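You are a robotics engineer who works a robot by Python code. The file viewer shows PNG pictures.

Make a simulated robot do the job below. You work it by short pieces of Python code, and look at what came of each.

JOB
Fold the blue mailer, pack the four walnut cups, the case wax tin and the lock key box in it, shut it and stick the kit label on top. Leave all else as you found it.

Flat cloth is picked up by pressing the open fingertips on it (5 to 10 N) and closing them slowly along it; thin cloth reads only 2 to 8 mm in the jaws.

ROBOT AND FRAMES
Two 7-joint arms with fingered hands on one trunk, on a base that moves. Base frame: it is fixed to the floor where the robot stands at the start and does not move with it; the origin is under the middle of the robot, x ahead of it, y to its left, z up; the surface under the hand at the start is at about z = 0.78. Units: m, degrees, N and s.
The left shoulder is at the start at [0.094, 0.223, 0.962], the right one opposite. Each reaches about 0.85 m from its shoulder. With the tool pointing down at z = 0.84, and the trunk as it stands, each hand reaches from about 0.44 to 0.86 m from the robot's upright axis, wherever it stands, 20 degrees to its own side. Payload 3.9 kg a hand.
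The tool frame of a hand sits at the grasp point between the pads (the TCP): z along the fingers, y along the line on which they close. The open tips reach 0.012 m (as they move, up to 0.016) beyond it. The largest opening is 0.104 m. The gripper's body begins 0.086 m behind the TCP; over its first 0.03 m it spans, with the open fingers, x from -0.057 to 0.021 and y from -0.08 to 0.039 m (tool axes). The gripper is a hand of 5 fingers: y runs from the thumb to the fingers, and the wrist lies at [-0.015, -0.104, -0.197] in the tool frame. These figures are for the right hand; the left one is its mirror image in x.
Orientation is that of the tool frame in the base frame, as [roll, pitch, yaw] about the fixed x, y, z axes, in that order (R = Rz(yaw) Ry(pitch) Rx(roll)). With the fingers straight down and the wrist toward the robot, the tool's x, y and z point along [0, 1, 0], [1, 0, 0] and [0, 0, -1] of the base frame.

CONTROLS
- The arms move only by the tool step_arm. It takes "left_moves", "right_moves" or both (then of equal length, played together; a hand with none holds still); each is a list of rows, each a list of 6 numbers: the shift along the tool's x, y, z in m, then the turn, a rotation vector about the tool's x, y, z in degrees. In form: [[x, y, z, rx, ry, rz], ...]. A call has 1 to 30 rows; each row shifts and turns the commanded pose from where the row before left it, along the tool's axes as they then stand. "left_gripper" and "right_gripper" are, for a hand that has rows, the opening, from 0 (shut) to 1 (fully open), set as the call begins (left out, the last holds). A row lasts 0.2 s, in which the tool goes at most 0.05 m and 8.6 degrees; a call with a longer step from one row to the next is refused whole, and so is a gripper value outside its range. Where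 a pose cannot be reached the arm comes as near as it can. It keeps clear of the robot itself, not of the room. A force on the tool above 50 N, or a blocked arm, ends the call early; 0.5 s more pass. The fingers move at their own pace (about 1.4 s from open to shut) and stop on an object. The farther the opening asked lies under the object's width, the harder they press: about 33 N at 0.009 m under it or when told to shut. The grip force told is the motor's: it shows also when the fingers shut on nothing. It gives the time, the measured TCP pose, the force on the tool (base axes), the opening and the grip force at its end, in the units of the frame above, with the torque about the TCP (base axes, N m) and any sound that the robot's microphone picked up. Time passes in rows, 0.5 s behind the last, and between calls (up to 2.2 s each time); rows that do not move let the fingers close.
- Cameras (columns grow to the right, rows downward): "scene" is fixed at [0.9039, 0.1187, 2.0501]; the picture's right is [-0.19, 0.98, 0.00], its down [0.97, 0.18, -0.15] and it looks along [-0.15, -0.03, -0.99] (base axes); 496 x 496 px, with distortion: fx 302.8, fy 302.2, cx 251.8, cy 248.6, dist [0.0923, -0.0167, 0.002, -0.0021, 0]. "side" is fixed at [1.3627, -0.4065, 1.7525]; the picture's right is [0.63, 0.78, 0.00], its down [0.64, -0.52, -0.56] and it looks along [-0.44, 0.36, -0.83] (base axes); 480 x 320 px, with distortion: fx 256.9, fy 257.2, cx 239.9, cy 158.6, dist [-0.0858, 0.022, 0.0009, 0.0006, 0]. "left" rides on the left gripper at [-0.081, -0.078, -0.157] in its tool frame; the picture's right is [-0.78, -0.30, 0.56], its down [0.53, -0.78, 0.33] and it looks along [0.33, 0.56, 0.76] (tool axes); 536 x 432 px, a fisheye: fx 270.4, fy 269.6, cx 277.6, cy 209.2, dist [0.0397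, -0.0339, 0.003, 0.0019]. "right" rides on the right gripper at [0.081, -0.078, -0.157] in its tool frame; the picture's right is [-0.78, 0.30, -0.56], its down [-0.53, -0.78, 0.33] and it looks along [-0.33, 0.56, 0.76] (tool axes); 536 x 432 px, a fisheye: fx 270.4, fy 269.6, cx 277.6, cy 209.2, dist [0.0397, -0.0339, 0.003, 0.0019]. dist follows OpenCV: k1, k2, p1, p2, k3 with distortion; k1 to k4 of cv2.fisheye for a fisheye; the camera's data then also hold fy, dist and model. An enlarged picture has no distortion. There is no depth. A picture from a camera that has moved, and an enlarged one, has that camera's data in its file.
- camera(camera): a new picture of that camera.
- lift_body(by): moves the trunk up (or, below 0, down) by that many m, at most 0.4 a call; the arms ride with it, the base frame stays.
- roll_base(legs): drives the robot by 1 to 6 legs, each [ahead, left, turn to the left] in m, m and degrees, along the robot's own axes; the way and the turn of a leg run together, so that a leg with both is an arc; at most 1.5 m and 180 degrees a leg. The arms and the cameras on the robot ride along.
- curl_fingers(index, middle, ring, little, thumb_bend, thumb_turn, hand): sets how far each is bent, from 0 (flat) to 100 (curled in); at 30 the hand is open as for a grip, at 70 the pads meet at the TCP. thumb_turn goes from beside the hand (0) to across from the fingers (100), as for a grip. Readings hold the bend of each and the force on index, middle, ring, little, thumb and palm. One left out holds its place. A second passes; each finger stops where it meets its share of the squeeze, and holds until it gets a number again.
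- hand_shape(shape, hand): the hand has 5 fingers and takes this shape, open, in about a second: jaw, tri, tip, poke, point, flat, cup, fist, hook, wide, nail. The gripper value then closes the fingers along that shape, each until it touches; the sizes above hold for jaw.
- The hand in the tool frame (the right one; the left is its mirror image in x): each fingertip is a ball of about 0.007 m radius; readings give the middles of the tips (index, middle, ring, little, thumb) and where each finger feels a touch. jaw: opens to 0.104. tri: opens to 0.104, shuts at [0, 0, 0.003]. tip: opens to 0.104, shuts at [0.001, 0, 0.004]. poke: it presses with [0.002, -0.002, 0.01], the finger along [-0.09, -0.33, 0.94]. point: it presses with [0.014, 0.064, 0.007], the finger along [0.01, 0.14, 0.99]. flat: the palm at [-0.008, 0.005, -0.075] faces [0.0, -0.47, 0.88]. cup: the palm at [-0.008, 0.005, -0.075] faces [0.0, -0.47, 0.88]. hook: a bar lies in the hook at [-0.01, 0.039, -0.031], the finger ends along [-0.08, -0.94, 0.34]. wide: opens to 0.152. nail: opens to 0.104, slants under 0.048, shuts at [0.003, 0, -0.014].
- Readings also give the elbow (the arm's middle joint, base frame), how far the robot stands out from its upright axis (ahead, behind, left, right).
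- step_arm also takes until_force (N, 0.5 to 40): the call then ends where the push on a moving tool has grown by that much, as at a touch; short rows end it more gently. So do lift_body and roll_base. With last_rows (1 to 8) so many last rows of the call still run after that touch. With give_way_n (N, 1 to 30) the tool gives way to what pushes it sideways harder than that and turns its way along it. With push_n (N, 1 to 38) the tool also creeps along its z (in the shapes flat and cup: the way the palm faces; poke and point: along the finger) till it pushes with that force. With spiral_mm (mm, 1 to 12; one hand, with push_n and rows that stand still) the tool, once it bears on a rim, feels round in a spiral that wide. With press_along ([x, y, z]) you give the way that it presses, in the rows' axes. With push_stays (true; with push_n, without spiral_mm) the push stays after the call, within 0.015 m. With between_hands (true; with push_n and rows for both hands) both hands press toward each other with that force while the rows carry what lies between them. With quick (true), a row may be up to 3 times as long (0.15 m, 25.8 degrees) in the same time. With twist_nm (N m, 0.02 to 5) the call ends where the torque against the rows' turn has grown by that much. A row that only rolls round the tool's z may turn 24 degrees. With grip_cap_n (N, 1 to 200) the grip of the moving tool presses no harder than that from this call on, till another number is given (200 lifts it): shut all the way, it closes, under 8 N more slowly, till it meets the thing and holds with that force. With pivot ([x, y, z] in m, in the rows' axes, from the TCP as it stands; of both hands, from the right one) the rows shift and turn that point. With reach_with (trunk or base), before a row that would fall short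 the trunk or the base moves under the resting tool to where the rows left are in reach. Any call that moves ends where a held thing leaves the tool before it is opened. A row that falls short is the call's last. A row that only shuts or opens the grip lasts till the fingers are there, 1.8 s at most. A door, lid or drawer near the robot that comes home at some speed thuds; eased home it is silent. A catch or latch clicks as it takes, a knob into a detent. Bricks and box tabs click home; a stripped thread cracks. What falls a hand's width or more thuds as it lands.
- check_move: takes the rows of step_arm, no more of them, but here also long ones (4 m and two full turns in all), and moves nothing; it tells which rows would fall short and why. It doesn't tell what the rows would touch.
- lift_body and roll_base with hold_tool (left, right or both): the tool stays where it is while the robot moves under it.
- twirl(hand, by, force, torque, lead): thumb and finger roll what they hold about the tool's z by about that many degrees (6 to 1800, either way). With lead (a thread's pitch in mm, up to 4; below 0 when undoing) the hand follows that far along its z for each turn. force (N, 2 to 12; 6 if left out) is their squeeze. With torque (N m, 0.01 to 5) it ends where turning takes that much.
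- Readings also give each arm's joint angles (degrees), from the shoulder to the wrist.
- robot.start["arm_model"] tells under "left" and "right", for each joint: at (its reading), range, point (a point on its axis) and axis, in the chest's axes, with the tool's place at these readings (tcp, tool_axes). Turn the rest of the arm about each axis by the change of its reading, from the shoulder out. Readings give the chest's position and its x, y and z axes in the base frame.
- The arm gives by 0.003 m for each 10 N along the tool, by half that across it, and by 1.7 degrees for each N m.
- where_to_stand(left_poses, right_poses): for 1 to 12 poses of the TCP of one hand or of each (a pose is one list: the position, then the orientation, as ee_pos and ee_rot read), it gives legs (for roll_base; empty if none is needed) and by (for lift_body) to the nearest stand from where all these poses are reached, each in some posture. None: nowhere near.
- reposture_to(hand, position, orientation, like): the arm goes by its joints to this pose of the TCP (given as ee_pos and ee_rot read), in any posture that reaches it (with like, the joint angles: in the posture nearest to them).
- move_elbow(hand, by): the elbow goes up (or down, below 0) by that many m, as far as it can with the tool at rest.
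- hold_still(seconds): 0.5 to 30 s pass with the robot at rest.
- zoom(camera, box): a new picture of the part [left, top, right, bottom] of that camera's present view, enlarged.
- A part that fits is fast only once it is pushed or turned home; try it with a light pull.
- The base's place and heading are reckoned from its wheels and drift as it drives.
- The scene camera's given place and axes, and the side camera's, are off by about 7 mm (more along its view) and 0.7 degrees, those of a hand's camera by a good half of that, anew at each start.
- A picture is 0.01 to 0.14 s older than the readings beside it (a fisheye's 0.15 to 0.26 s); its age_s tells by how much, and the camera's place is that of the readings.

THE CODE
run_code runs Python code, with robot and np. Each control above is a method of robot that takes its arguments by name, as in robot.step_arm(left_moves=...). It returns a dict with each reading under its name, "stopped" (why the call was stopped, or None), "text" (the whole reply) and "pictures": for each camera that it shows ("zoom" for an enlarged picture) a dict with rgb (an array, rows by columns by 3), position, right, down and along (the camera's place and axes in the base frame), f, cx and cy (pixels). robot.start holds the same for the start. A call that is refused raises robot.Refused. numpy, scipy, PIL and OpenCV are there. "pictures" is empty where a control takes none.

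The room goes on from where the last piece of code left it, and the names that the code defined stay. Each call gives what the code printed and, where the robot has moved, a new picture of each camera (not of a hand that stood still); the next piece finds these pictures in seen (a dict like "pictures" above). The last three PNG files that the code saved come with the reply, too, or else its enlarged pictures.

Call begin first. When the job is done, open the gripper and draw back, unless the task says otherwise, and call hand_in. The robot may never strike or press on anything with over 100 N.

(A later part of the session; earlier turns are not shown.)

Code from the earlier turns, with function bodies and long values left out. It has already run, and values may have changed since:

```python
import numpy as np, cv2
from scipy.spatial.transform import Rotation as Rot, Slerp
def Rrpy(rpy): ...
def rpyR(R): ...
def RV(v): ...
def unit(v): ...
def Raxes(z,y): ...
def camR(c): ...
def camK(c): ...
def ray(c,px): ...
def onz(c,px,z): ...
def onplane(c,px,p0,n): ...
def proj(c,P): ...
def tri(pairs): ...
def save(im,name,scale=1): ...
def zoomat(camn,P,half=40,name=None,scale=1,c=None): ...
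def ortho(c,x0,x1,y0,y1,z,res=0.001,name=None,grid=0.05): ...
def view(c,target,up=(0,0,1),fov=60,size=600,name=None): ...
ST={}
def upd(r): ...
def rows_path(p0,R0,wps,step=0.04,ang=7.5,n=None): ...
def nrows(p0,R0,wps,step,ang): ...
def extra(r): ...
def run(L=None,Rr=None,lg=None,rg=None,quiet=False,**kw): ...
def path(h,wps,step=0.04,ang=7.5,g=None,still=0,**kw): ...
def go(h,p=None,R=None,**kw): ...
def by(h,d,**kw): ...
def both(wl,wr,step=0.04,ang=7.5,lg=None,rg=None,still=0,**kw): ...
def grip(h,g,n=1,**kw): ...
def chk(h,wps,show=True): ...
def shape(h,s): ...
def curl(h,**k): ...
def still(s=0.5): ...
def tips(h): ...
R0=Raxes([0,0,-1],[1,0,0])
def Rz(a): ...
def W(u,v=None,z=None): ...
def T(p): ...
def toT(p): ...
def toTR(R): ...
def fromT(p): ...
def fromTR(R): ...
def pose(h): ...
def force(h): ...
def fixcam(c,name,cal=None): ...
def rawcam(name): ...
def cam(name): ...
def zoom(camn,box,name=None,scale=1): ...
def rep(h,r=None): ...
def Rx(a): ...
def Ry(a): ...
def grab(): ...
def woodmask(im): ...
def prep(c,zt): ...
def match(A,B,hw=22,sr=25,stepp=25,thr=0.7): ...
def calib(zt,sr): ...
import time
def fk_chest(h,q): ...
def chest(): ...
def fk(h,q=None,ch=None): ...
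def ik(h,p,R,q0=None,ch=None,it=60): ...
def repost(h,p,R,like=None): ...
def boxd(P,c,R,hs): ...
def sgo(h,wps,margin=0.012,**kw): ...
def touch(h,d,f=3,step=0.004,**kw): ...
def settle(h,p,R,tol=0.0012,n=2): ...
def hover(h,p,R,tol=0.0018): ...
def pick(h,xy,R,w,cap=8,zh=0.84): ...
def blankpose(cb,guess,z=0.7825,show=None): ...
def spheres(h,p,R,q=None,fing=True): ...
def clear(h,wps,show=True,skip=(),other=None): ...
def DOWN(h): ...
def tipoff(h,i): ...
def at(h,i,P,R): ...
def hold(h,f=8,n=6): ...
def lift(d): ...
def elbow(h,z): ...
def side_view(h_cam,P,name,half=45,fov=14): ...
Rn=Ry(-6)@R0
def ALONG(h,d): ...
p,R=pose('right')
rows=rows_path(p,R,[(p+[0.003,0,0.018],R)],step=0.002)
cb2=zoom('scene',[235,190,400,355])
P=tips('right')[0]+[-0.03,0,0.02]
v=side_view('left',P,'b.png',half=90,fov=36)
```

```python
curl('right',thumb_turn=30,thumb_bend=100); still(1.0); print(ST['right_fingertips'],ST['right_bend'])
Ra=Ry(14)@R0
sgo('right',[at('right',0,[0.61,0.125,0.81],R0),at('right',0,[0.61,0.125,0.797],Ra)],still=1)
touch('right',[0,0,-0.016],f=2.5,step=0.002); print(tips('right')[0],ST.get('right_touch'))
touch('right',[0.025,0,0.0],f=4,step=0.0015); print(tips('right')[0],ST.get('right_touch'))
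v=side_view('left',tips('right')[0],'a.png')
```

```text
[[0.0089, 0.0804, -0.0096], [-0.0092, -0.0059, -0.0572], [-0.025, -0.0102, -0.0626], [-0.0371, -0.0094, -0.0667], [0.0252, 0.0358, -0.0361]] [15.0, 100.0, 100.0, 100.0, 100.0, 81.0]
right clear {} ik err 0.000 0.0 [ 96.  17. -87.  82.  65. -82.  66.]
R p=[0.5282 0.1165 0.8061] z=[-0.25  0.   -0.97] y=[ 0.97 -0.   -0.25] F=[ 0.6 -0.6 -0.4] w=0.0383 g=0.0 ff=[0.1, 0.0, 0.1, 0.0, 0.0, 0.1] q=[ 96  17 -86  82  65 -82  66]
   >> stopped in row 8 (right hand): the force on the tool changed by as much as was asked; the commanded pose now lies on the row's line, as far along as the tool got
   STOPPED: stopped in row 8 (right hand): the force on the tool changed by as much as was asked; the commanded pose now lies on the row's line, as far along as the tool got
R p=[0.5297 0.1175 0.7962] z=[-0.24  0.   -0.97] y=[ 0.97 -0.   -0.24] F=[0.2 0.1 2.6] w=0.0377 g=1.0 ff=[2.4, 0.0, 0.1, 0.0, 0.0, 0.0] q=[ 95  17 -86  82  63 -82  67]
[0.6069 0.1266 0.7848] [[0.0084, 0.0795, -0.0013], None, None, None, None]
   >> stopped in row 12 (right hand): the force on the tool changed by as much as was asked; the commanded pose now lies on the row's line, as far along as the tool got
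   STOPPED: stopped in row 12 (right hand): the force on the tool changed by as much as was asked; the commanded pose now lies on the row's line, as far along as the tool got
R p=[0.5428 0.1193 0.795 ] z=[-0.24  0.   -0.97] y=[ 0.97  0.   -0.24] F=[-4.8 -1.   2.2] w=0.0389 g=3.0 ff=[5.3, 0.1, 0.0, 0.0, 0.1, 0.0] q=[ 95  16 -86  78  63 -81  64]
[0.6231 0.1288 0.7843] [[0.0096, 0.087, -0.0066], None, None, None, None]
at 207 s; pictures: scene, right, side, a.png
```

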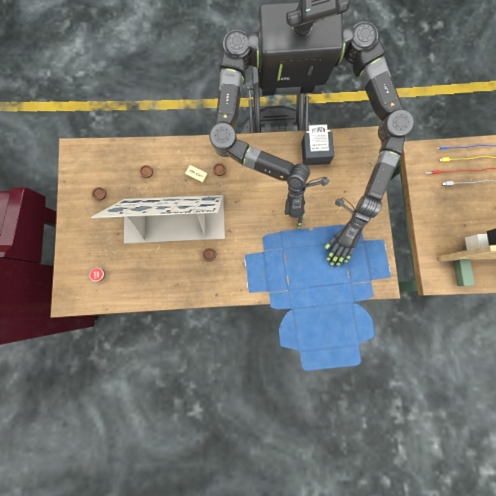

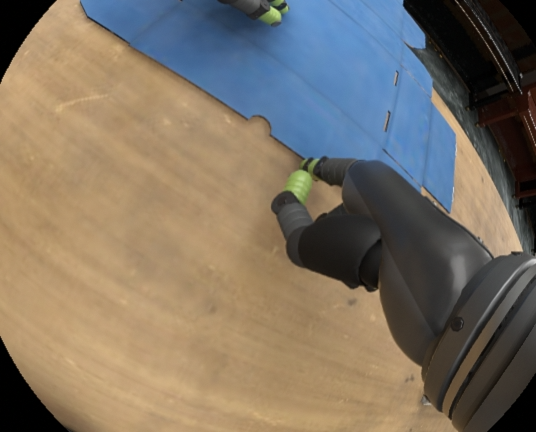

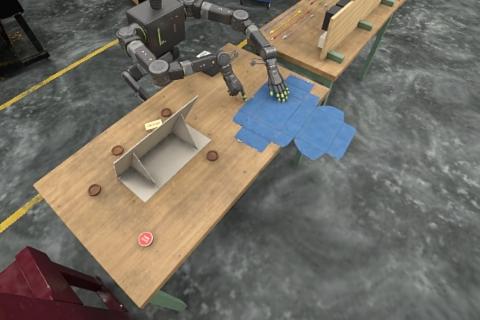

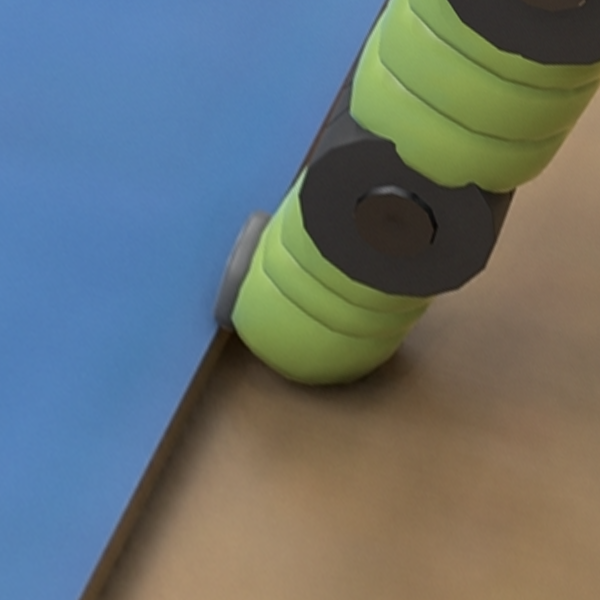

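```python
def rot_about(p,R,P,Rw,d=(0,0,0),n=1):
    rv=Rot.from_matrix(Rw).as_rotvec(); out=[]
    for k in range(1,n+1):
        Q=Rot.from_rotvec(rv*k/n).as_matrix(); out.append((np.array(P)+Q@(p-P)+np.array(d)*k/n,Q@R))
    return out
p,R=pose('right'); Pc=np.array([0.631,0.128,0.785])
w=rot_about(p,R,Pc,Ry(-16),[0,0,0.008],8)
run(Rr=[[0]*6]+rows_path(p,R,w),push_n=6,press_along=ALONG('right',[1,0,0])); print(tips('right')[0],ST.get('right_touch'),ST['right_bend'])
v=side_view('left',tips('right')[0],'a.png')
```

```text
R p=[0.5477 0.1183 0.7778] z=[ 0.02 -0.   -1.  ] y=[1.   0.   0.02] F=[-4.3  0.5 -0.1] w=0.0372 g=3.1 ff=[5.7, 0.0, 0.0, 0.0, 0.1, 0.0] q=[ 92  19 -90  91  45 -76  77]
[0.6239 0.1262 0.7867] [[0.0115, 0.0841, -0.004], None, None, None, None] [18.0, 100.0, 100.0, 100.0, 100.0, 81.0]
at 209 s; pictures: scene, right, side, a.png
```

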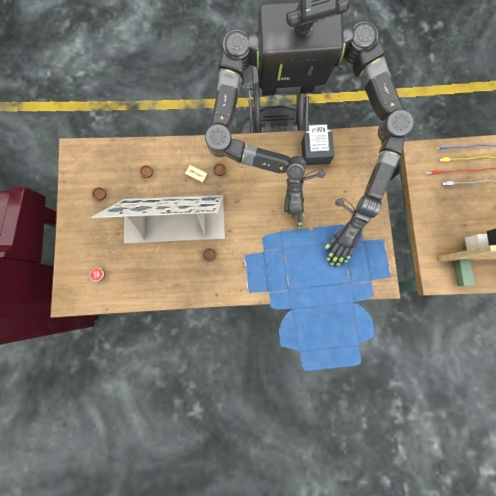

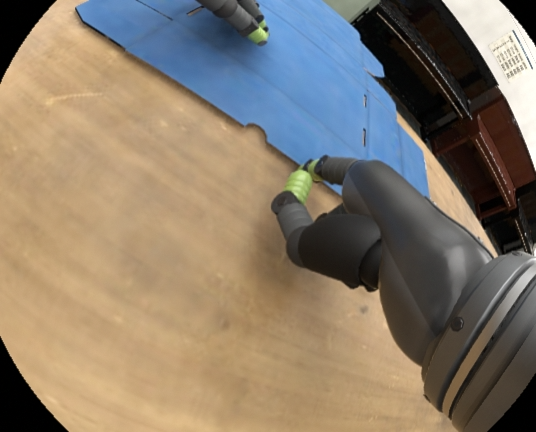

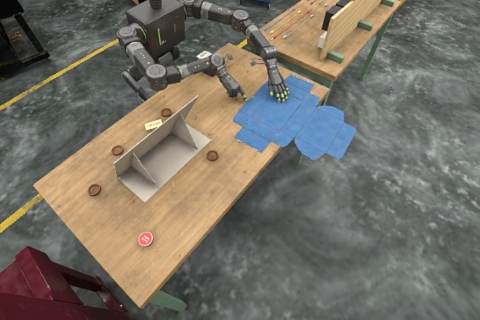

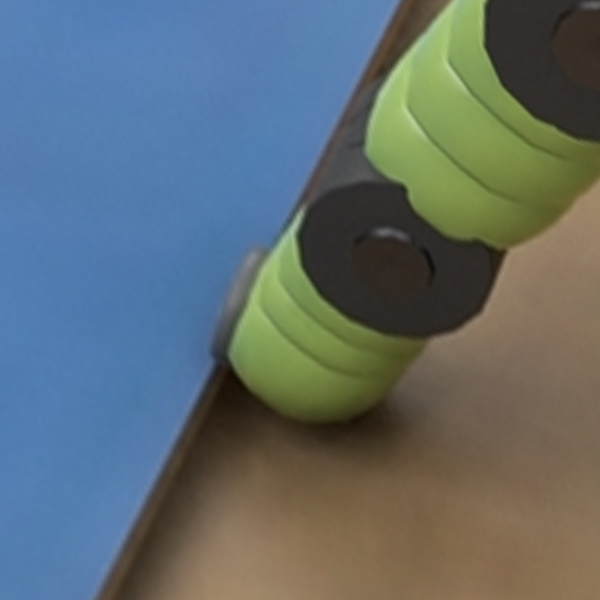

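```python
by('right',[-0.015,0,0.004],step=0.005,quiet=True)
Ra=Ry(32)@R0
sgo('right',[at('right',0,[0.612,0.125,0.80],Ry(15)@R0),at('right',0,[0.612,0.125,0.797],Ra)],still=1)
touch('right',[0,0,-0.016],f=2,step=0.0015); print(tips('right')[0],ST.get('right_touch'),ST['right_bend'])
touch('right',[0.02,0,0.0],f=4,step=0.0015); print(tips('right')[0],ST.get('right_touch'),ST['right_bend'])
def touchw(h):
    p,R=pose(h); return [None if t is None else (p+R@np.array(t)).round(4) for t in ST[h+'_touch']]
print(touchw('right'))
v=side_view('left',tips('right')[0],'a.png')
```

```text
right clear {} ik err 0.000 0.0 [ 98.   7. -82.  56.  80. -92.  48.]
R p=[0.5388 0.1144 0.8286] z=[-0.53  0.   -0.85] y=[ 0.85  0.   -0.53] F=[ 0.   0.  -0.4] w=0.0388 g=0.0 ff=[0.0, 0.0, 0.0, 0.0, 0.0, 0.0] q=[ 97   8 -80  57  78 -93  48]
   >> stopped in row 9 (right hand): the force on the tool changed by as much as was asked; the commanded pose now lies on the row's line, as far along as the tool got
   STOPPED: stopped in row 9 (right hand): the force on the tool changed by as much as was asked; the commanded pose now lies on the row's line, as far along as the tool got
R p=[0.5403 0.1146 0.8198] z=[-0.53  0.   -0.85] y=[ 0.85  0.   -0.53] F=[-0.5 -0.2  0.3] w=0.0412 g=0.2 ff=[0.4, 0.1, 0.1, 0.0, 0.0, 0.0] q=[ 97   8 -81  57  79 -91  48]
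[0.6196 0.1251 0.7854] [[0.01, 0.089, -0.0079], None, None, None, None] [8.0, 100.0, 100.0, 100.0, 100.0, 81.0]
   >> stopped in row 6 (right hand): the force on the tool changed by as much as was asked; the commanded pose now lies on the row's line, as far along as the tool got
   STOPPED: stopped in row 6 (right hand): the force on the tool changed by as much as was asked; the commanded pose now lies on the row's line, as far along as the tool got
R p=[0.5428 0.1147 0.8196] z=[-0.53  0.   -0.85] y=[ 0.85 -0.   -0.53] F=[-2.7 -1.6  0.3] w=0.0425 g=1.8 ff=[3.6, 0.0, 0.1, 0.1, 0.0, 0.1] q=[ 97   7 -81  54  79 -91  47]
[0.6257 0.1242 0.786 ] [[0.0084, 0.0938, -0.0146], None, None, None, None] [7.0, 100.0, 100.0, 100.0, 100.0, 81.0]
[array([0.63  , 0.1229, 0.782 ]), None, None, None, None]
at 216 s; pictures: scene, right, side, a.png
```

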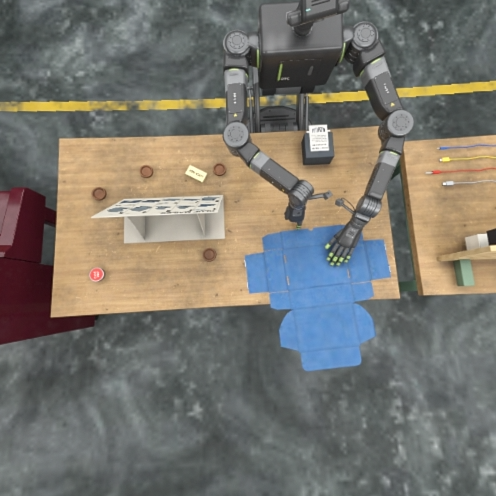

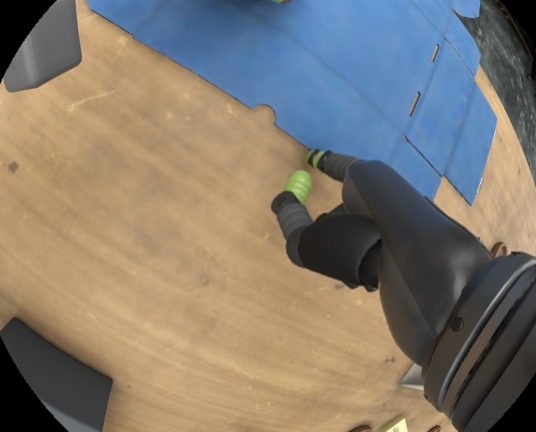

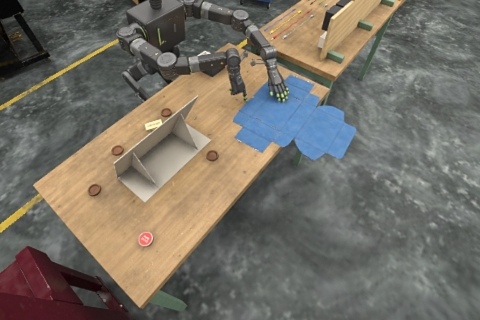

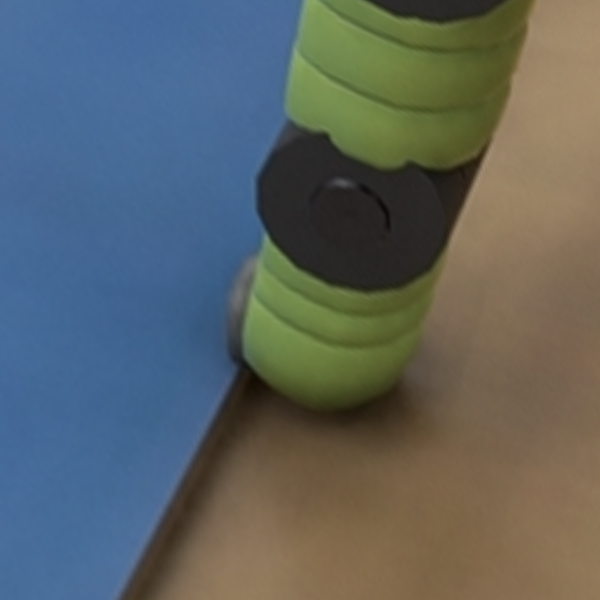

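```python
by('right',[-0.02,0,0.04],step=0.02,quiet=True)
go('right',[0.60,0.11,0.85],R0,quiet=True)
shape('right','nail'); grip('right',0.45,quiet=True); curl('right',index=90); still(0.8); print(ST['right_fingertips'])
hold('left',30,n=8)
Rn=Rz(12)@Ry(-6)@R0
sgo('right',[at('right',4,[0.607,0.15,0.81],Rn),at('right',4,[0.607,0.15,0.797],Rn)],still=1)
touch('right',[0,0,-0.016],f=2.5,step=0.002); print(tips('right')[4],touchw('right')[4])
touch('right',[0.025,0,0.0003],f=5,step=0.0015); print(tips('right')[4],touchw('right')[4])
side_view('left',tips('right')[4],'a.png')
p,R=pose('right')
w=[(p+[0.0755*(1-np.cos(a)),0,0.0755*np.sin(a)],R) for a in np.radians(np.arange(5,46,5))]
run(Rr=[[0]*6]*5+rows_path(p,R,w),push_n=11,press_along=ALONG('right',[1,0.05,-0.15])); print(tips('right')[4],touchw('right')[4],force('left'))
side_view('left',tips('right')[4],'b.png',half=90,fov=36)
```

```text
[[0.0052, -0.0159, -0.0385], [-0.0092, -0.0041, -0.0468], [-0.0263, -0.0069, -0.0554], [-0.0363, -0.0082, -0.0609], [0.0008, -0.0306, -0.0142]]
L p=[0.6924 0.2935 0.7518] z=[ 0.1  -0.06 -0.99] y=[ 0.86 -0.49  0.12] F=[-1.5  3.4 28. ] w=0.0959 g=0.0 ff=[1.4, 24.6, 1.9, 0.0, 0.0, 0.0] q=[ 91  25 -92  50  92 -37  -7]
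right clear {'arm': (0.032, 'cam-cam')} ik err 0.000 0.0 [ 92.   9. -88.  65.  48. -58.  55.]
R p=[0.638  0.1557 0.7832] z=[ 0.1   0.02 -0.99] y=[0.97 0.2  0.1 ] F=[-0.  -0.9 -0.3] w=0.0133 g=0.0 ff=[0.1, 0.0, 0.0, 0.0, 0.0, 0.0] q=[ 92  10 -88  65  48 -58  55]
   >> stopped in row 6 (right hand): the force on the tool changed by as much as was asked; the commanded pose now lies on the row's line, as far along as the tool got
   STOPPED: stopped in row 6 (right hand): the force on the tool changed by as much as was asked; the commanded pose now lies on the row's line, as far along as the tool got
R p=[0.6348 0.1558 0.7773] z=[ 0.1   0.02 -0.99] y=[0.97 0.2  0.1 ] F=[-0.3  0.6 -0.3] w=0.0132 g=0.1 ff=[0.0, 0.0, 0.1, 0.0, 0.0, 0.0] q=[ 91  10 -89  66  47 -57  56]
[0.6034 0.1499 0.7883] None
   >> stopped in row 17 (right hand): the force on the tool changed by as much as was asked; the commanded pose now lies on the row's line, as far along as the tool got
   STOPPED: stopped in row 17 (right hand): the force on the tool changed by as much as was asked; the commanded pose now lies on the row's line, as far along as the tool got
R p=[0.6568 0.1566 0.7781] z=[ 0.1   0.02 -0.99] y=[0.97 0.2  0.1 ] F=[-2.3 -1.1  1.1] w=0.0144 g=1.8 ff=[0.0, 0.0, 0.1, 0.0, 2.4, 0.0] q=[ 91   7 -88  58  49 -55  51]
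[0.6241 0.1494 0.7891] [0.6305 0.1486 0.7813]
R p=[0.6964 0.157  0.8288] z=[ 0.1   0.02 -0.99] y=[0.97 0.2  0.1 ] F=[-0.7 -0.3  0.2] w=0.0136 g=0.1 ff=[0.1, 0.0, 0.1, 0.1, 0.1, 0.0] q=[ 95   0 -83  42  57 -55  37]
[0.664  0.1512 0.8395] [0.67  0.149 0.832] [-1.166   2.0225 30.6   ]
at 237 s; pictures: scene, right, left, side, a.png, b.png
```

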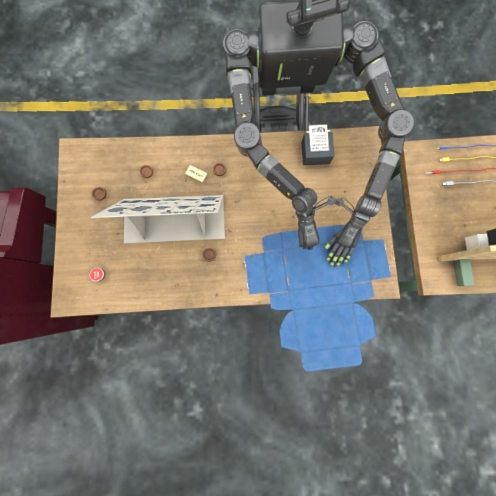

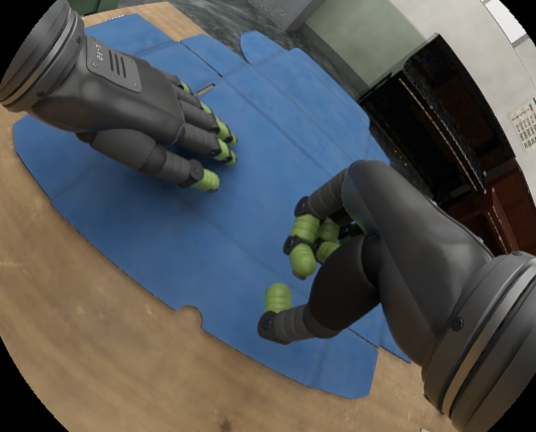

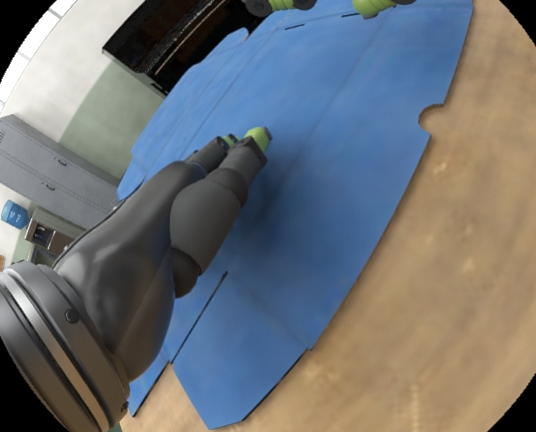

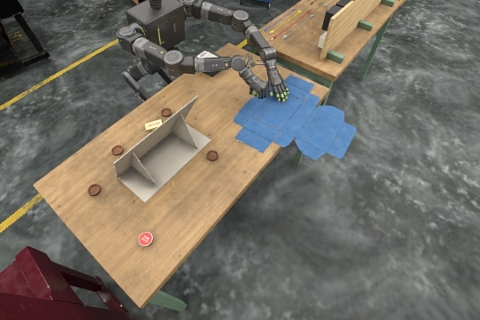

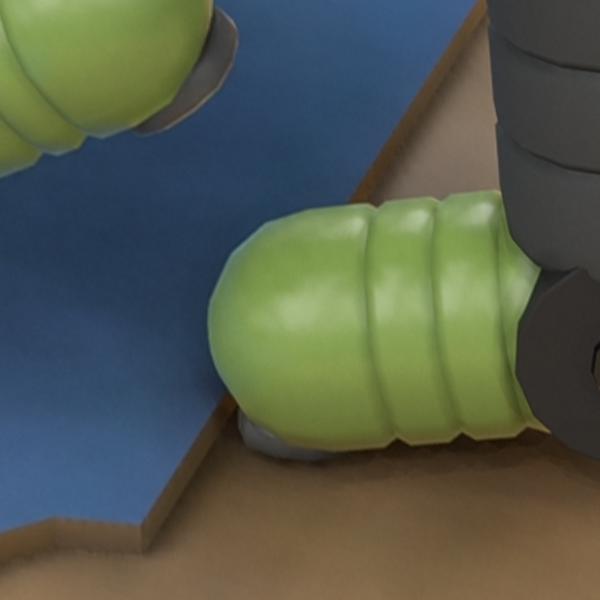

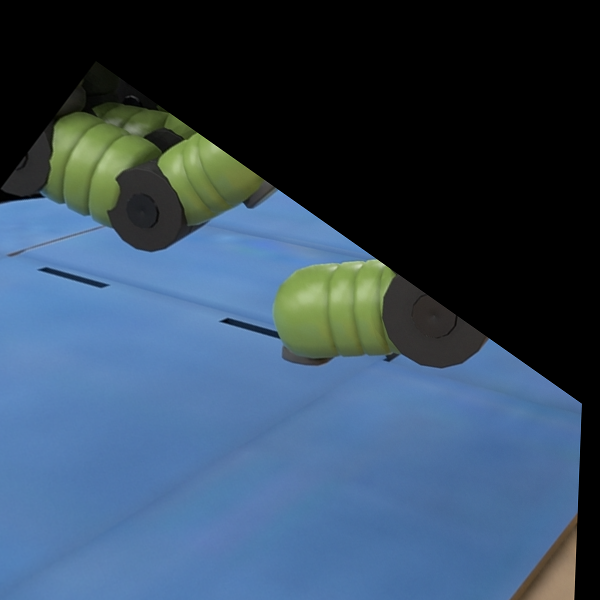

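```python
Rn=Ry(-6)@R0
sgo('right',[at('right',4,[0.62,0.12,0.83],Rn),at('right',4,[0.61,0.125,0.797],Rn)],still=1,margin=-0.01)
touch('right',[0,0,-0.016],f=2.5,step=0.002,quiet=True); print(tips('right')[4],touchw('right')[4])
touch('right',[0.03,0,0.0],f=5,step=0.0015,quiet=True); print(tips('right')[4],touchw('right')[4])
p,R=pose('right')
run(Rr=[[0]*6]*5,push_n=8,press_along=ALONG('right',[1,0,0])); print(tips('right')[4],touchw('right')[4],ST['right_touch'][4],force('left'))
side_view('left',tips('right')[4],'a.png')
for i in range(2):
    p,R=pose('right')
    run(Rr=rows_path(p,R,[(p+[0,0,0.005],R)],step=0.002)+[[0]*6]*2,push_n=8,press_along=ALONG('right',[1,0,0])); print(tips('right')[4],touchw('right')[4],ST['right_touch'][4],force('left'))
side_view('left',tips('right')[4],'b.png')
for i in range(4):
    still(3); print(ST['t'],force('right'),ST['right_finger forces'][4],touchw('right')[4],ST['right_touch'][4])
side_view('left',tips('right')[4],'c.png')
```

```text
right clear {'arm': (0.034, 'cam-cam')} ik err 0.000 0.0 [ 92.  11. -88.  66.  44. -65.  66.]
R p=[0.6424 0.1225 0.7859] z=[ 0.1   0.   -0.99] y=[0.99 0.   0.1 ] F=[ 0.3 -0.2  0.6] w=0.0136 g=0.0 ff=[0.0, 0.0, 0.0, 0.0, 0.0, 0.0] q=[ 91  11 -86  67  43 -66  65]
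   >> stopped in row 7 (right hand): the force on the tool changed by as much as was asked; the commanded pose now lies on the row's line, as far along as the tool got
   STOPPED: stopped in row 7 (right hand): the force on the tool changed by as much as was asked; the commanded pose now lies on the row's line, as far along as the tool got
[0.6104 0.1241 0.7884] [0.6159 0.1207 0.7809]
   >> stopped in row 16 (right hand): the force on the tool changed by as much as was asked; the commanded pose now lies on the row's line, as far along as the tool got
   STOPPED: stopped in row 16 (right hand): the force on the tool changed by as much as was asked; the commanded pose now lies on the row's line, as far along as the tool got
[0.6263 0.1255 0.7878] [0.6316 0.1234 0.7819]
R p=[0.662  0.1233 0.778 ] z=[ 0.1   0.   -0.99] y=[ 0.99 -0.    0.1 ] F=[-7.1 -0.6  2.6] w=0.0151 g=3.9 ff=[0.0, 0.0, 0.0, 0.0, 8.2, 0.1] q=[ 90   8 -87  58  44 -62  62]
[0.6277 0.1243 0.7884] [0.6329 0.1226 0.7818] [-0.0008, -0.0286, -0.0068] [ 1.1466  1.373  27.9   ]
R p=[0.6637 0.1233 0.7822] z=[ 0.1   0.   -0.99] y=[ 0.99 -0.    0.1 ] F=[-6.9 -0.3  0.3] w=0.0159 g=3.9 ff=[0.0, 0.0, 0.0, 0.1, 7.3, 0.1] q=[ 91   8 -87  58  44 -62  62]
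[0.628  0.1245 0.7915] [0.6345 0.1218 0.7844] [-0.0016, -0.0288, -0.0052] [ 1.5695  0.5538 29.    ]
R p=[0.6634 0.1248 0.7851] z=[ 0.1   0.   -0.99] y=[ 0.99 -0.    0.1 ] F=[-7.5 -1.6 -1.6] w=0.0162 g=3.5 ff=[0.0, 0.0, 0.0, 0.1, 7.7, 0.0] q=[ 91   8 -86  58  44 -62  61]
[0.6278 0.126  0.7945] [0.6319 0.1231 0.7872] [-0.0018, -0.0311, -0.0053] [ 0.0354  1.0192 28.5   ]
250.8 [-7.3025 -1.7675 -0.2   ] 8.1 [0.6331 0.123  0.7868] [-0.0019, -0.0301, -0.0048]
253.8 [-7.966  -1.0968 -0.6   ] 7.9 [0.6332 0.1235 0.7871] [-0.0014, -0.0299, -0.0051]
256.8 [-8.0014 -2.116  -1.2   ] 7.9 [0.6323 0.1231 0.787 ] [-0.0018, -0.0308, -0.0051]
259.8 [-8.0067 -1.7038 -0.8   ] 8.1 [0.6329 0.1225 0.7875] [-0.0024, -0.0302, -0.0054]
at 260 s; pictures: scene, right, side, a.png, b.png, c.png
```

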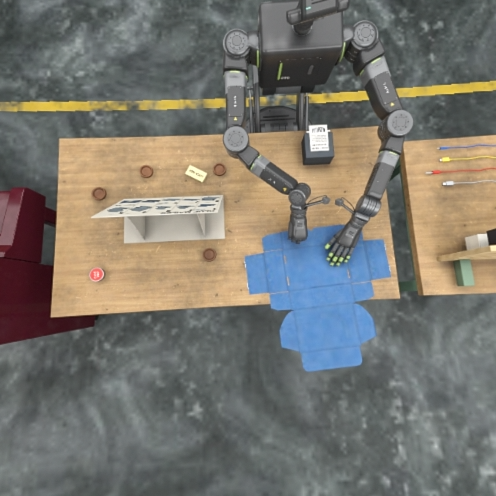

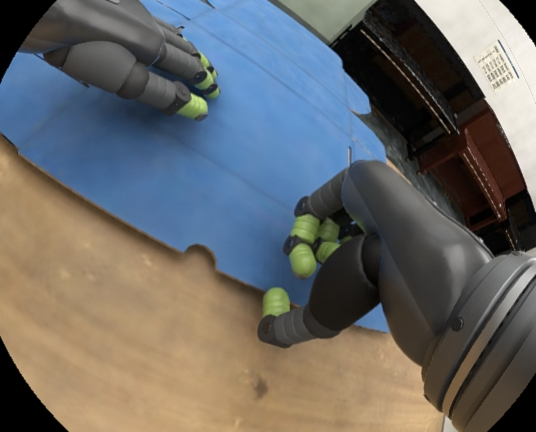

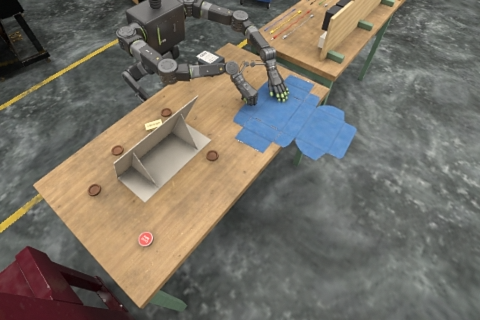

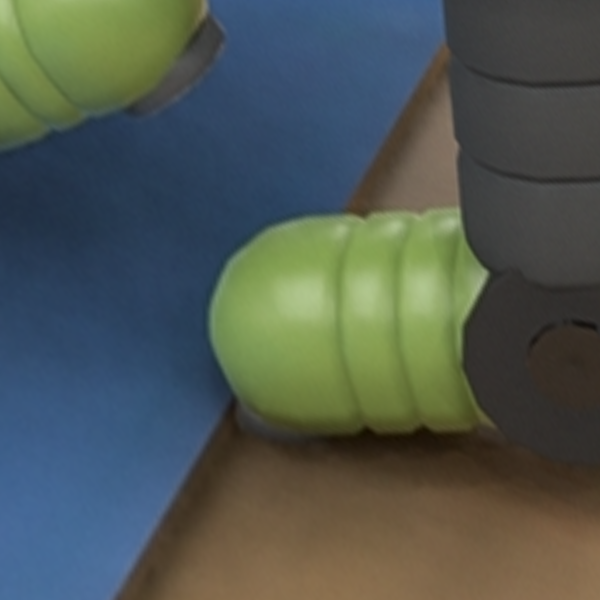

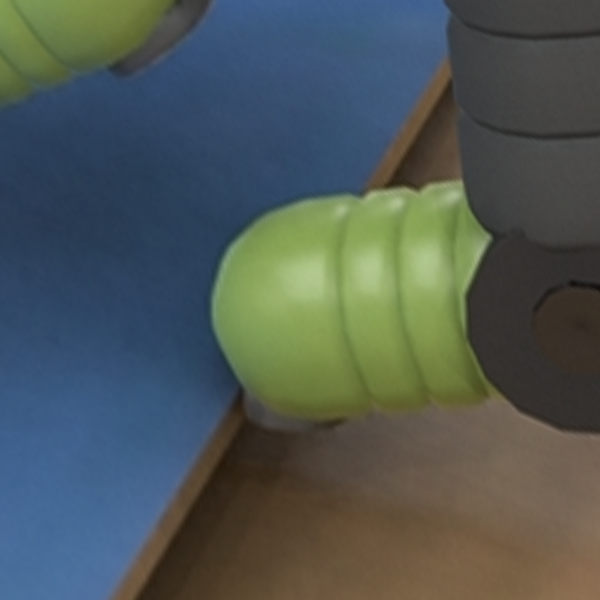

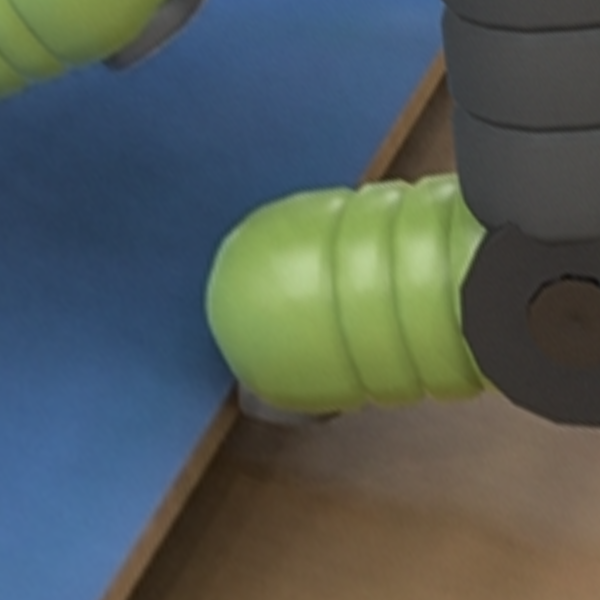

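```python
for i in range(6):
    p,R=pose('right'); Pc=tips('right')[4]+R@np.array([0,0.005,0.008])
    al=np.arcsin(np.clip((Pc[2]-0.781)/0.0755,0,1))
    w=rot_about(p,R,Pc,Ry(-4),0.004*np.array([np.sin(al),0,np.cos(al)]),3)
    run(Rr=rows_path(p,R,w)+[[0]*6]*3,push_n=10,press_along=ALONG('right',[np.cos(al),0,-np.sin(al)]),quiet=True)
    print(i,round(np.degrees(al),1),force('right'),ST['right_finger forces'][4],tips('right')[4],touchw('right')[4],ST['right_touch'][4],pose('right')[1][:,2])
    side_view('left',tips('right')[4],'a%d.png'%i)
    if ST['right_finger forces'][4]<3: break
```

```text
0 4.7 [-10.1654  -1.7072  -0.5   ] 9.3 [0.6294 0.1248 0.7994] [0.6347 0.1208 0.7915] [-0.0028, -0.0306, -0.0043] [ 0.1702 -0.0049 -0.9854]
1 8.7 [-6.8725 -1.2526 -1.3   ] 6.4 [0.6327 0.1221 0.801 ] [0.6394 0.1194 0.7938] [-0.0026, -0.0296, -0.0038] [ 0.2402  0.0013 -0.9707]
2 10.2 [0.5273 0.4919 0.5   ] 0.0 [0.6476 0.1248 0.8076] [0.6518 0.1211 0.7979] [-0.0026, -0.0296, -0.0038] [ 0.3057  0.0023 -0.9521]
at 265 s; pictures: scene, right, side, a0.png, a1.png, a2.png
```

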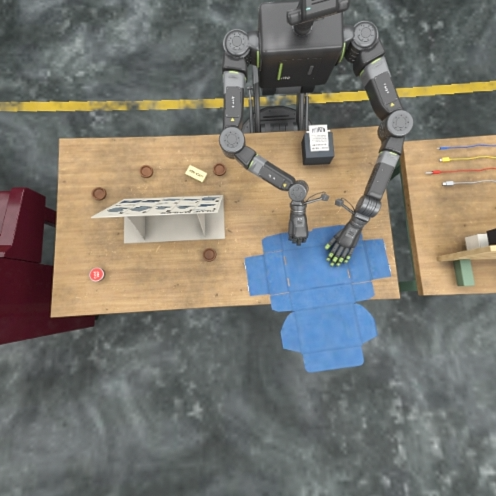

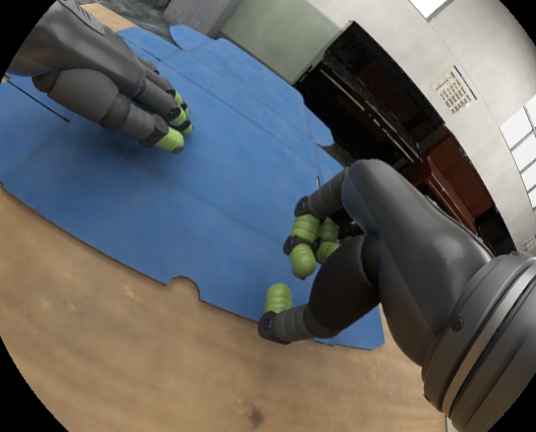

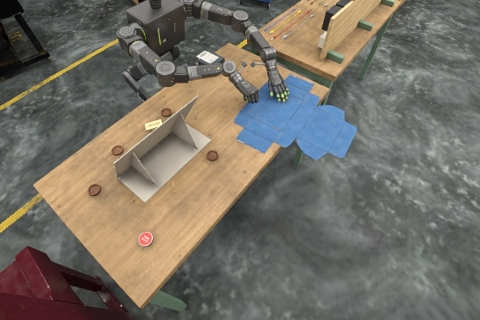

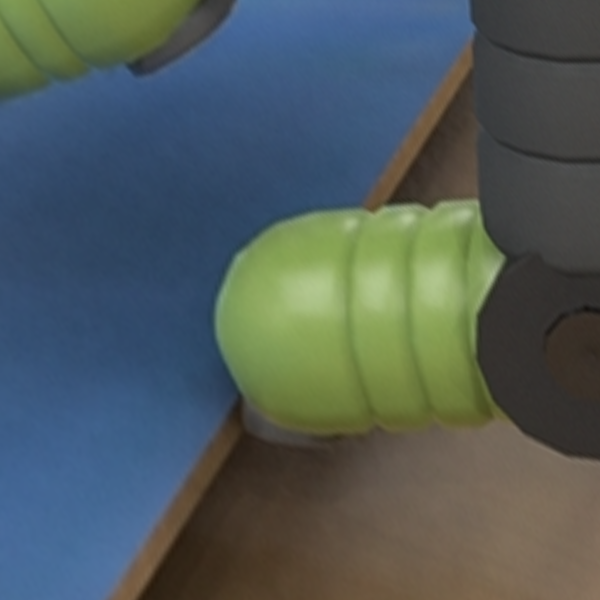

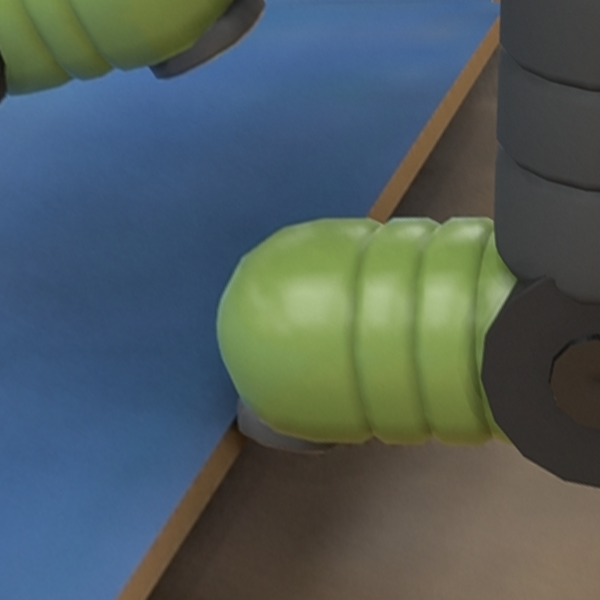

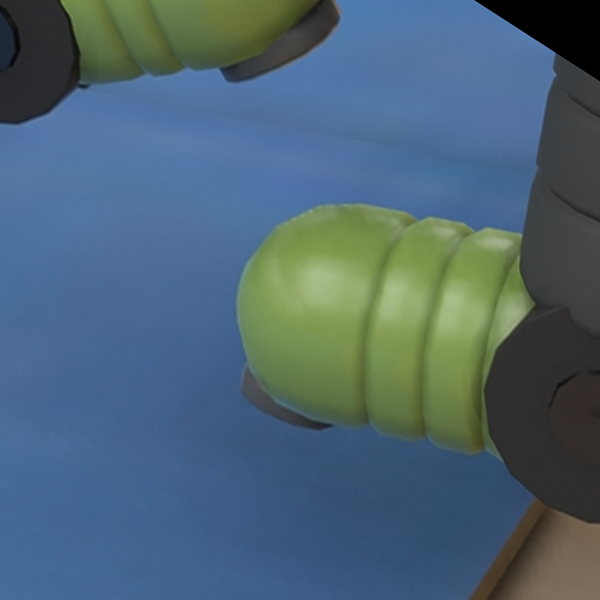

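```python
go('right',[0.58,0.05,0.86],R0,quiet=True)
by('left',[0,0,0.07],step=0.02)
shape('right','flat')
def blankview(name='a.png',x0=0.35,x1=1.05,box=[225,150,405,330],z=0.7825,res=0.0007):
    c=zoom('scene',box); ortho(c,x0,x1,-0.18,0.55,z,res=res,name=name); return c
go('left',[0.56,0.36,0.88],Rz(-15)@R0)
cb2=blankview()
```

```text
L p=[0.6902 0.2908 0.7969] z=[-0. -0. -1.] y=[ 0.87 -0.5  -0.  ] F=[-0.8 -0.5 -0.9] w=0.0000 g=0.0 ff=[0.0, 0.1, 0.1, 0.0, 0.0, 0.0] q=[ 96  22 -90  46  92 -50  -7]
L p=[0.5605 0.3601 0.8797] z=[ 0. -0. -1.] y=[ 0.97 -0.26  0.  ] F=[-0.6  0.8  0.4] w=0.0000 g=0.1 ff=[0.0, 0.0, 0.1, 0.0, 0.0, 0.1] q=[111  51 -98  96  76 -58  36]
at 270 s; pictures: scene, right, left, side, a.png
```

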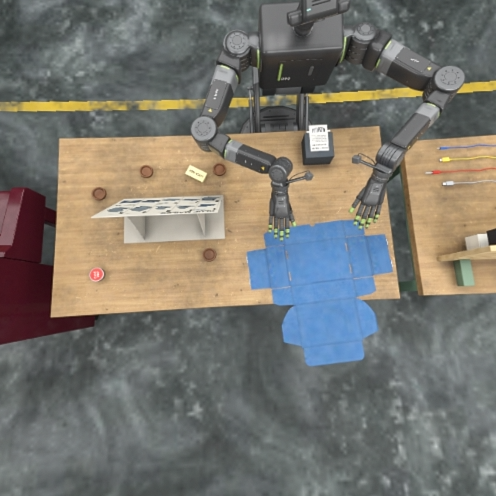

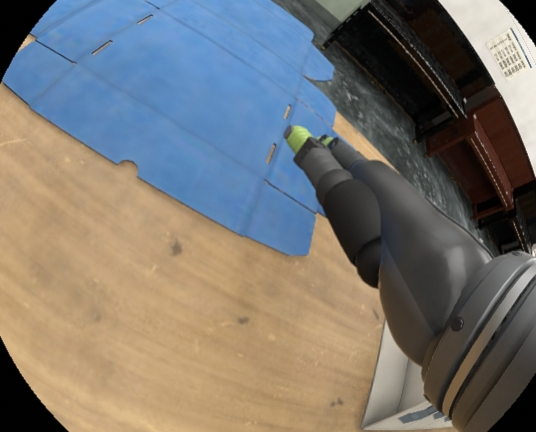

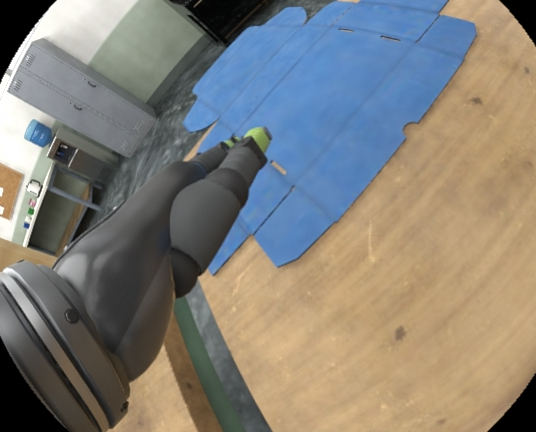

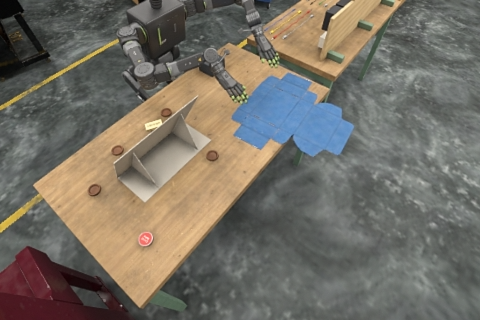

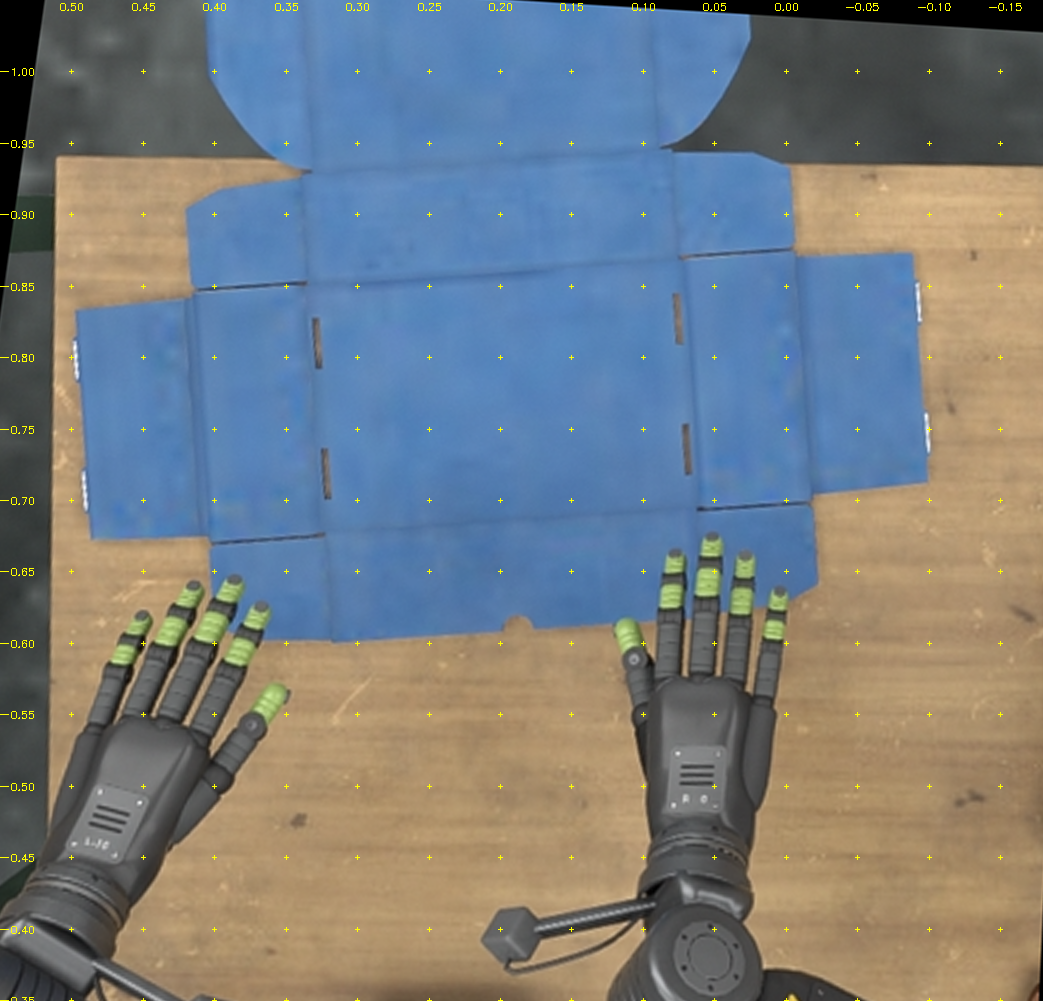

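```python
lib7 = r'''
from scipy.optimize import least_squares
A_,B_=0.088,0.133; HW=0.076; YE=0.1305; LL=0.170; YL=0.1215
def mir(poly,sx=1,sy=1): return [(sx*x,sy*y) for x,y in poly]
ear=[(0.0895,YE),(0.1615,YE),(0.1585,0.185),(0.147,0.211),(0.093,0.211),(0.0895,0.206)]
dust=[(0.166,YL),(0.170,0.138),(0.182,0.156),(0.205,0.175),(0.237,0.1895),(0.302,0.1895),(0.327,YL)]
def rect(x0,x1,y0,y1): return [(x0,y0),(x1,y0),(x1,y1),(x0,y1)]
PAN={'base':(None,None,None,rect(-A_,A_,-B_,B_)),
 'F':('base',(-A_,0),(-1,0),rect(-A_-HW,-A_,-YE,YE)),
 'B':('base',(A_,0),(1,0),rect(A_,A_+HW,-YE,YE)),
 'lid':('B',(A_+HW,0),(1,0),rect(A_+HW,A_+HW+LL,-YL,YL)),
 'tuck':('lid',(0.334,0),(1,0),[(0.334,-0.117),(0.385,-0.117),(0.399,-0.111),(0.405,-0.097),(0.405,0.097),(0.399,0.111),(0.385,0.117),(0.334,0.117)])}
for n,s in(('L',1),('R',-1)):
    PAN['eF'+n]=('F',(0,s*YE),(0,s),mir(ear,-1,s)); PAN['eB'+n]=('B',(0,s*YE),(0,s),mir(ear,1,s))
    PAN['s'+n]=('base',(0,s*B_),(0,s),rect(-0.0865,0.0865,s*B_,s*0.211))
    PAN['p'+n]=('s'+n,(0,s*0.211),(0,s),rect(-0.081,0.081,s*0.211,s*0.217))
    PAN['i'+n]=('p'+n,(0,s*0.217),(0,s),rect(-0.080,0.080,s*0.217,s*0.293))
    PAN['d'+n]=('lid',(0,s*YL),(0,s),mir(dust,1,s))
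BX=dict(u=0.772,v=0.197,yaw=3.8,z=0.7815,pitch=0.,roll=0.,**{k:0. for k in PAN if k not in('base','pL','pR')})
def ptf(name,b=None):
    b=b or BX
    if name=='base': return Rz(b['yaw'])@Ry(b['pitch'])@Rx(b['roll']),np.array([b['u'],b['v'],b['z']])
    par,h,o,_=PAN[name]; R,t=ptf(par,b)
    a=b['i'+name[1]]/2 if name[0] in 'pi' else b[name]
    Q=RV(np.cross([o[0],o[1],0],[0,0,1])*a); h=np.array([h[0],h[1],0.])
    return R@Q,t+R@(h-Q@h)
def pp(name,x,y,zz=0,b=None):
    R,t=ptf(name,b); return R@np.array([x,y,zz])+t
def bp(x,y,z=0): return pp('base',x,y,z)
def bR(): return Rz(BX['yaw'])
def polys(b=None):
    out={}
    for k in PAN:
        R,t=ptf(k,b); P=np.array(PAN[k][3]); out[k]=np.c_[P,np.zeros(len(P))]@R.T+t
    return out
def overlay(c,name=None,scale=1.5,b=None,pts=None):
    im=cv2.resize(c['rgb'],None,fx=scale,fy=scale,interpolation=cv2.INTER_CUBIC)
    def P2(P): return (proj(c,P)+0.5)*scale-0.5
    Ps=list(polys(b).values())
    for sx in(1,-1):
        for sy in(1,-1): Ps.append(np.array([pp('base',sx*x,sy*y,0,b) for x,y in rect(0.029,0.064,0.124,0.129)]))
    for P in Ps:
        Q=np.concatenate([np.linspace(P[i],P[(i+1)%len(P)],8) for i in range(len(P))])
        if ((Q-c['position'])@c['along']).min()<0.01 and c.get('model')!='fisheye': continue
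        cv2.polylines(im,[np.round(P2(Q)*16).astype(np.int32)],False,(255,255,0),1,cv2.LINE_AA,4)
    if pts is not None:
        for q in P2(np.array(pts).reshape(-1,3)): cv2.circle(im,(int(q[0]),int(q[1])),3,(255,0,0),-1)
    if name: save(im,name)
    return im
def fitbox(obs,free,update=True,prior=None):
    """obs: (cam, pixel, panel, x, y)"""
    sc=np.array([0.001 if k in('u','v','z') else 0.5 for k in free]); x0=np.array([BX[k] for k in free],float)
    def res(x):
        b=dict(BX); b.update(zip(free,x)); out=[]
        for c,px,pn,X,Y in obs:
            d=ray(c,px)[0]; w=pp(pn,X,Y,0,b)-c['position']; out.append((w-d*(w@d))*1000)
        return np.r_[np.concatenate(out),(x-x0)/sc*0.01]
    s=least_squares(res,x0,x_scale=sc); e=np.linalg.norm(res(s.x)[:3*len(obs)].reshape(-1,3),axis=1)
    print({k:round(float(v),4 if k in('u','v','z') else 1) for k,v in zip(free,s.x)},'res mm',e.round(1))
    if update: BX.update({k:float(v) for k,v in zip(free,s.x)})
def masks(c):
    h=cv2.cvtColor(c['rgb'],cv2.COLOR_RGB2HSV)
    blue=(h[...,0]>98)&(h[...,0]<116)&(h[...,1]>85)&(h[...,2]>35)
    wood=(h[...,0]>=8)&(h[...,0]<=25)&(h[...,1]>50)&(h[...,2]>50)
    return blue,wood
def silh(c,b,ss=2):
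    H,W=c['rgb'].shape[:2]; im=np.zeros((H*ss,W*ss),np.uint8)
    for P in polys(b).values():
        Q=P if c.get('model')!='fisheye' else np.concatenate([np.linspace(P[i],P[(i+1)%len(P)],6) for i in range(len(P))])
        cv2.fillPoly(im,[np.round(((proj(c,Q)+0.5)*ss-0.5)*16).astype(np.int32)],255,cv2.LINE_8,4)
    return cv2.resize(im,(W,H),interpolation=cv2.INTER_AREA).astype(np.float32)/255
def autofit(cs,free,update=True,sig=(6,2)):
    M=[masks(c) for c in cs]; x=np.array([BX[k] for k in free],float); sc=np.array([0.0015 if k in('u','v','z') else (0.4 if k=='yaw' else 1.5) for k in free]); x0=x.copy()
    for sg in sig:
        def res(x):
            b=dict(BX); b.update(zip(free,x)); out=[]
            for c,(bl,wd) in zip(cs,M):
                s=silh(c,b); e=(s*wd-(1-s)*bl).astype(np.float32); out.append(cv2.GaussianBlur(e,(0,0),sg)[::2,::2].ravel())
            return np.r_[np.concatenate(out),(x-x0)/sc*0.02]
        for it in range(6):
            r0=res(x); J=np.stack([(res(x+sc*e)-res(x-sc*e))/2 for e in np.eye(len(x))],1)
            d=-np.linalg.solve(J.T@J+1e-2*np.eye(len(x)),J.T@r0); d=np.clip(d,-8,8); x=x+d*sc
            if abs(d).max()<0.1: break
    print({k:round(float(v),4 if k in('u','v','z') else 1) for k,v in zip(free,x)})
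    if update: BX.update({k:float(v) for k,v in zip(free,x)})
def boxcams(hs=0.3,ds=0.25):
    P=bp(0.04,0,0.03); out=[]
    for n,h in(('scene',hs),('side',ds)):
        c=fixcam(robot.start['pictures'][n],n); u,v=proj(c,P); k=c['f']*h/np.linalg.norm(P-c['position']); asp=1.5 if n=='side' else 1
        out.append(zoom(n,[u-k*asp,max(0,v-k),u+k*asp,v+k]))
    return out
def look(free=None,hs=0.3,ds=0.25,ov=True,scale=1.8):
    cs=boxcams(hs,ds)
    if free: autofit(cs,free)
    for c,n in zip(cs,('a.png','b.png')):
        if ov: overlay(c,n,scale)
        else: save(c,n,scale)
    return cs
'''
open('lib7.py','w').write(lib7); exec(lib7)
t0=time.time(); cs=look(['u','v','yaw'],0.36,0.3); print(time.time()-t0)
```

```text
{'u': 0.7733, 'v': 0.1988, 'yaw': 3.8}
7.007714033126831
at 270 s; pictures: a.png, b.png
```

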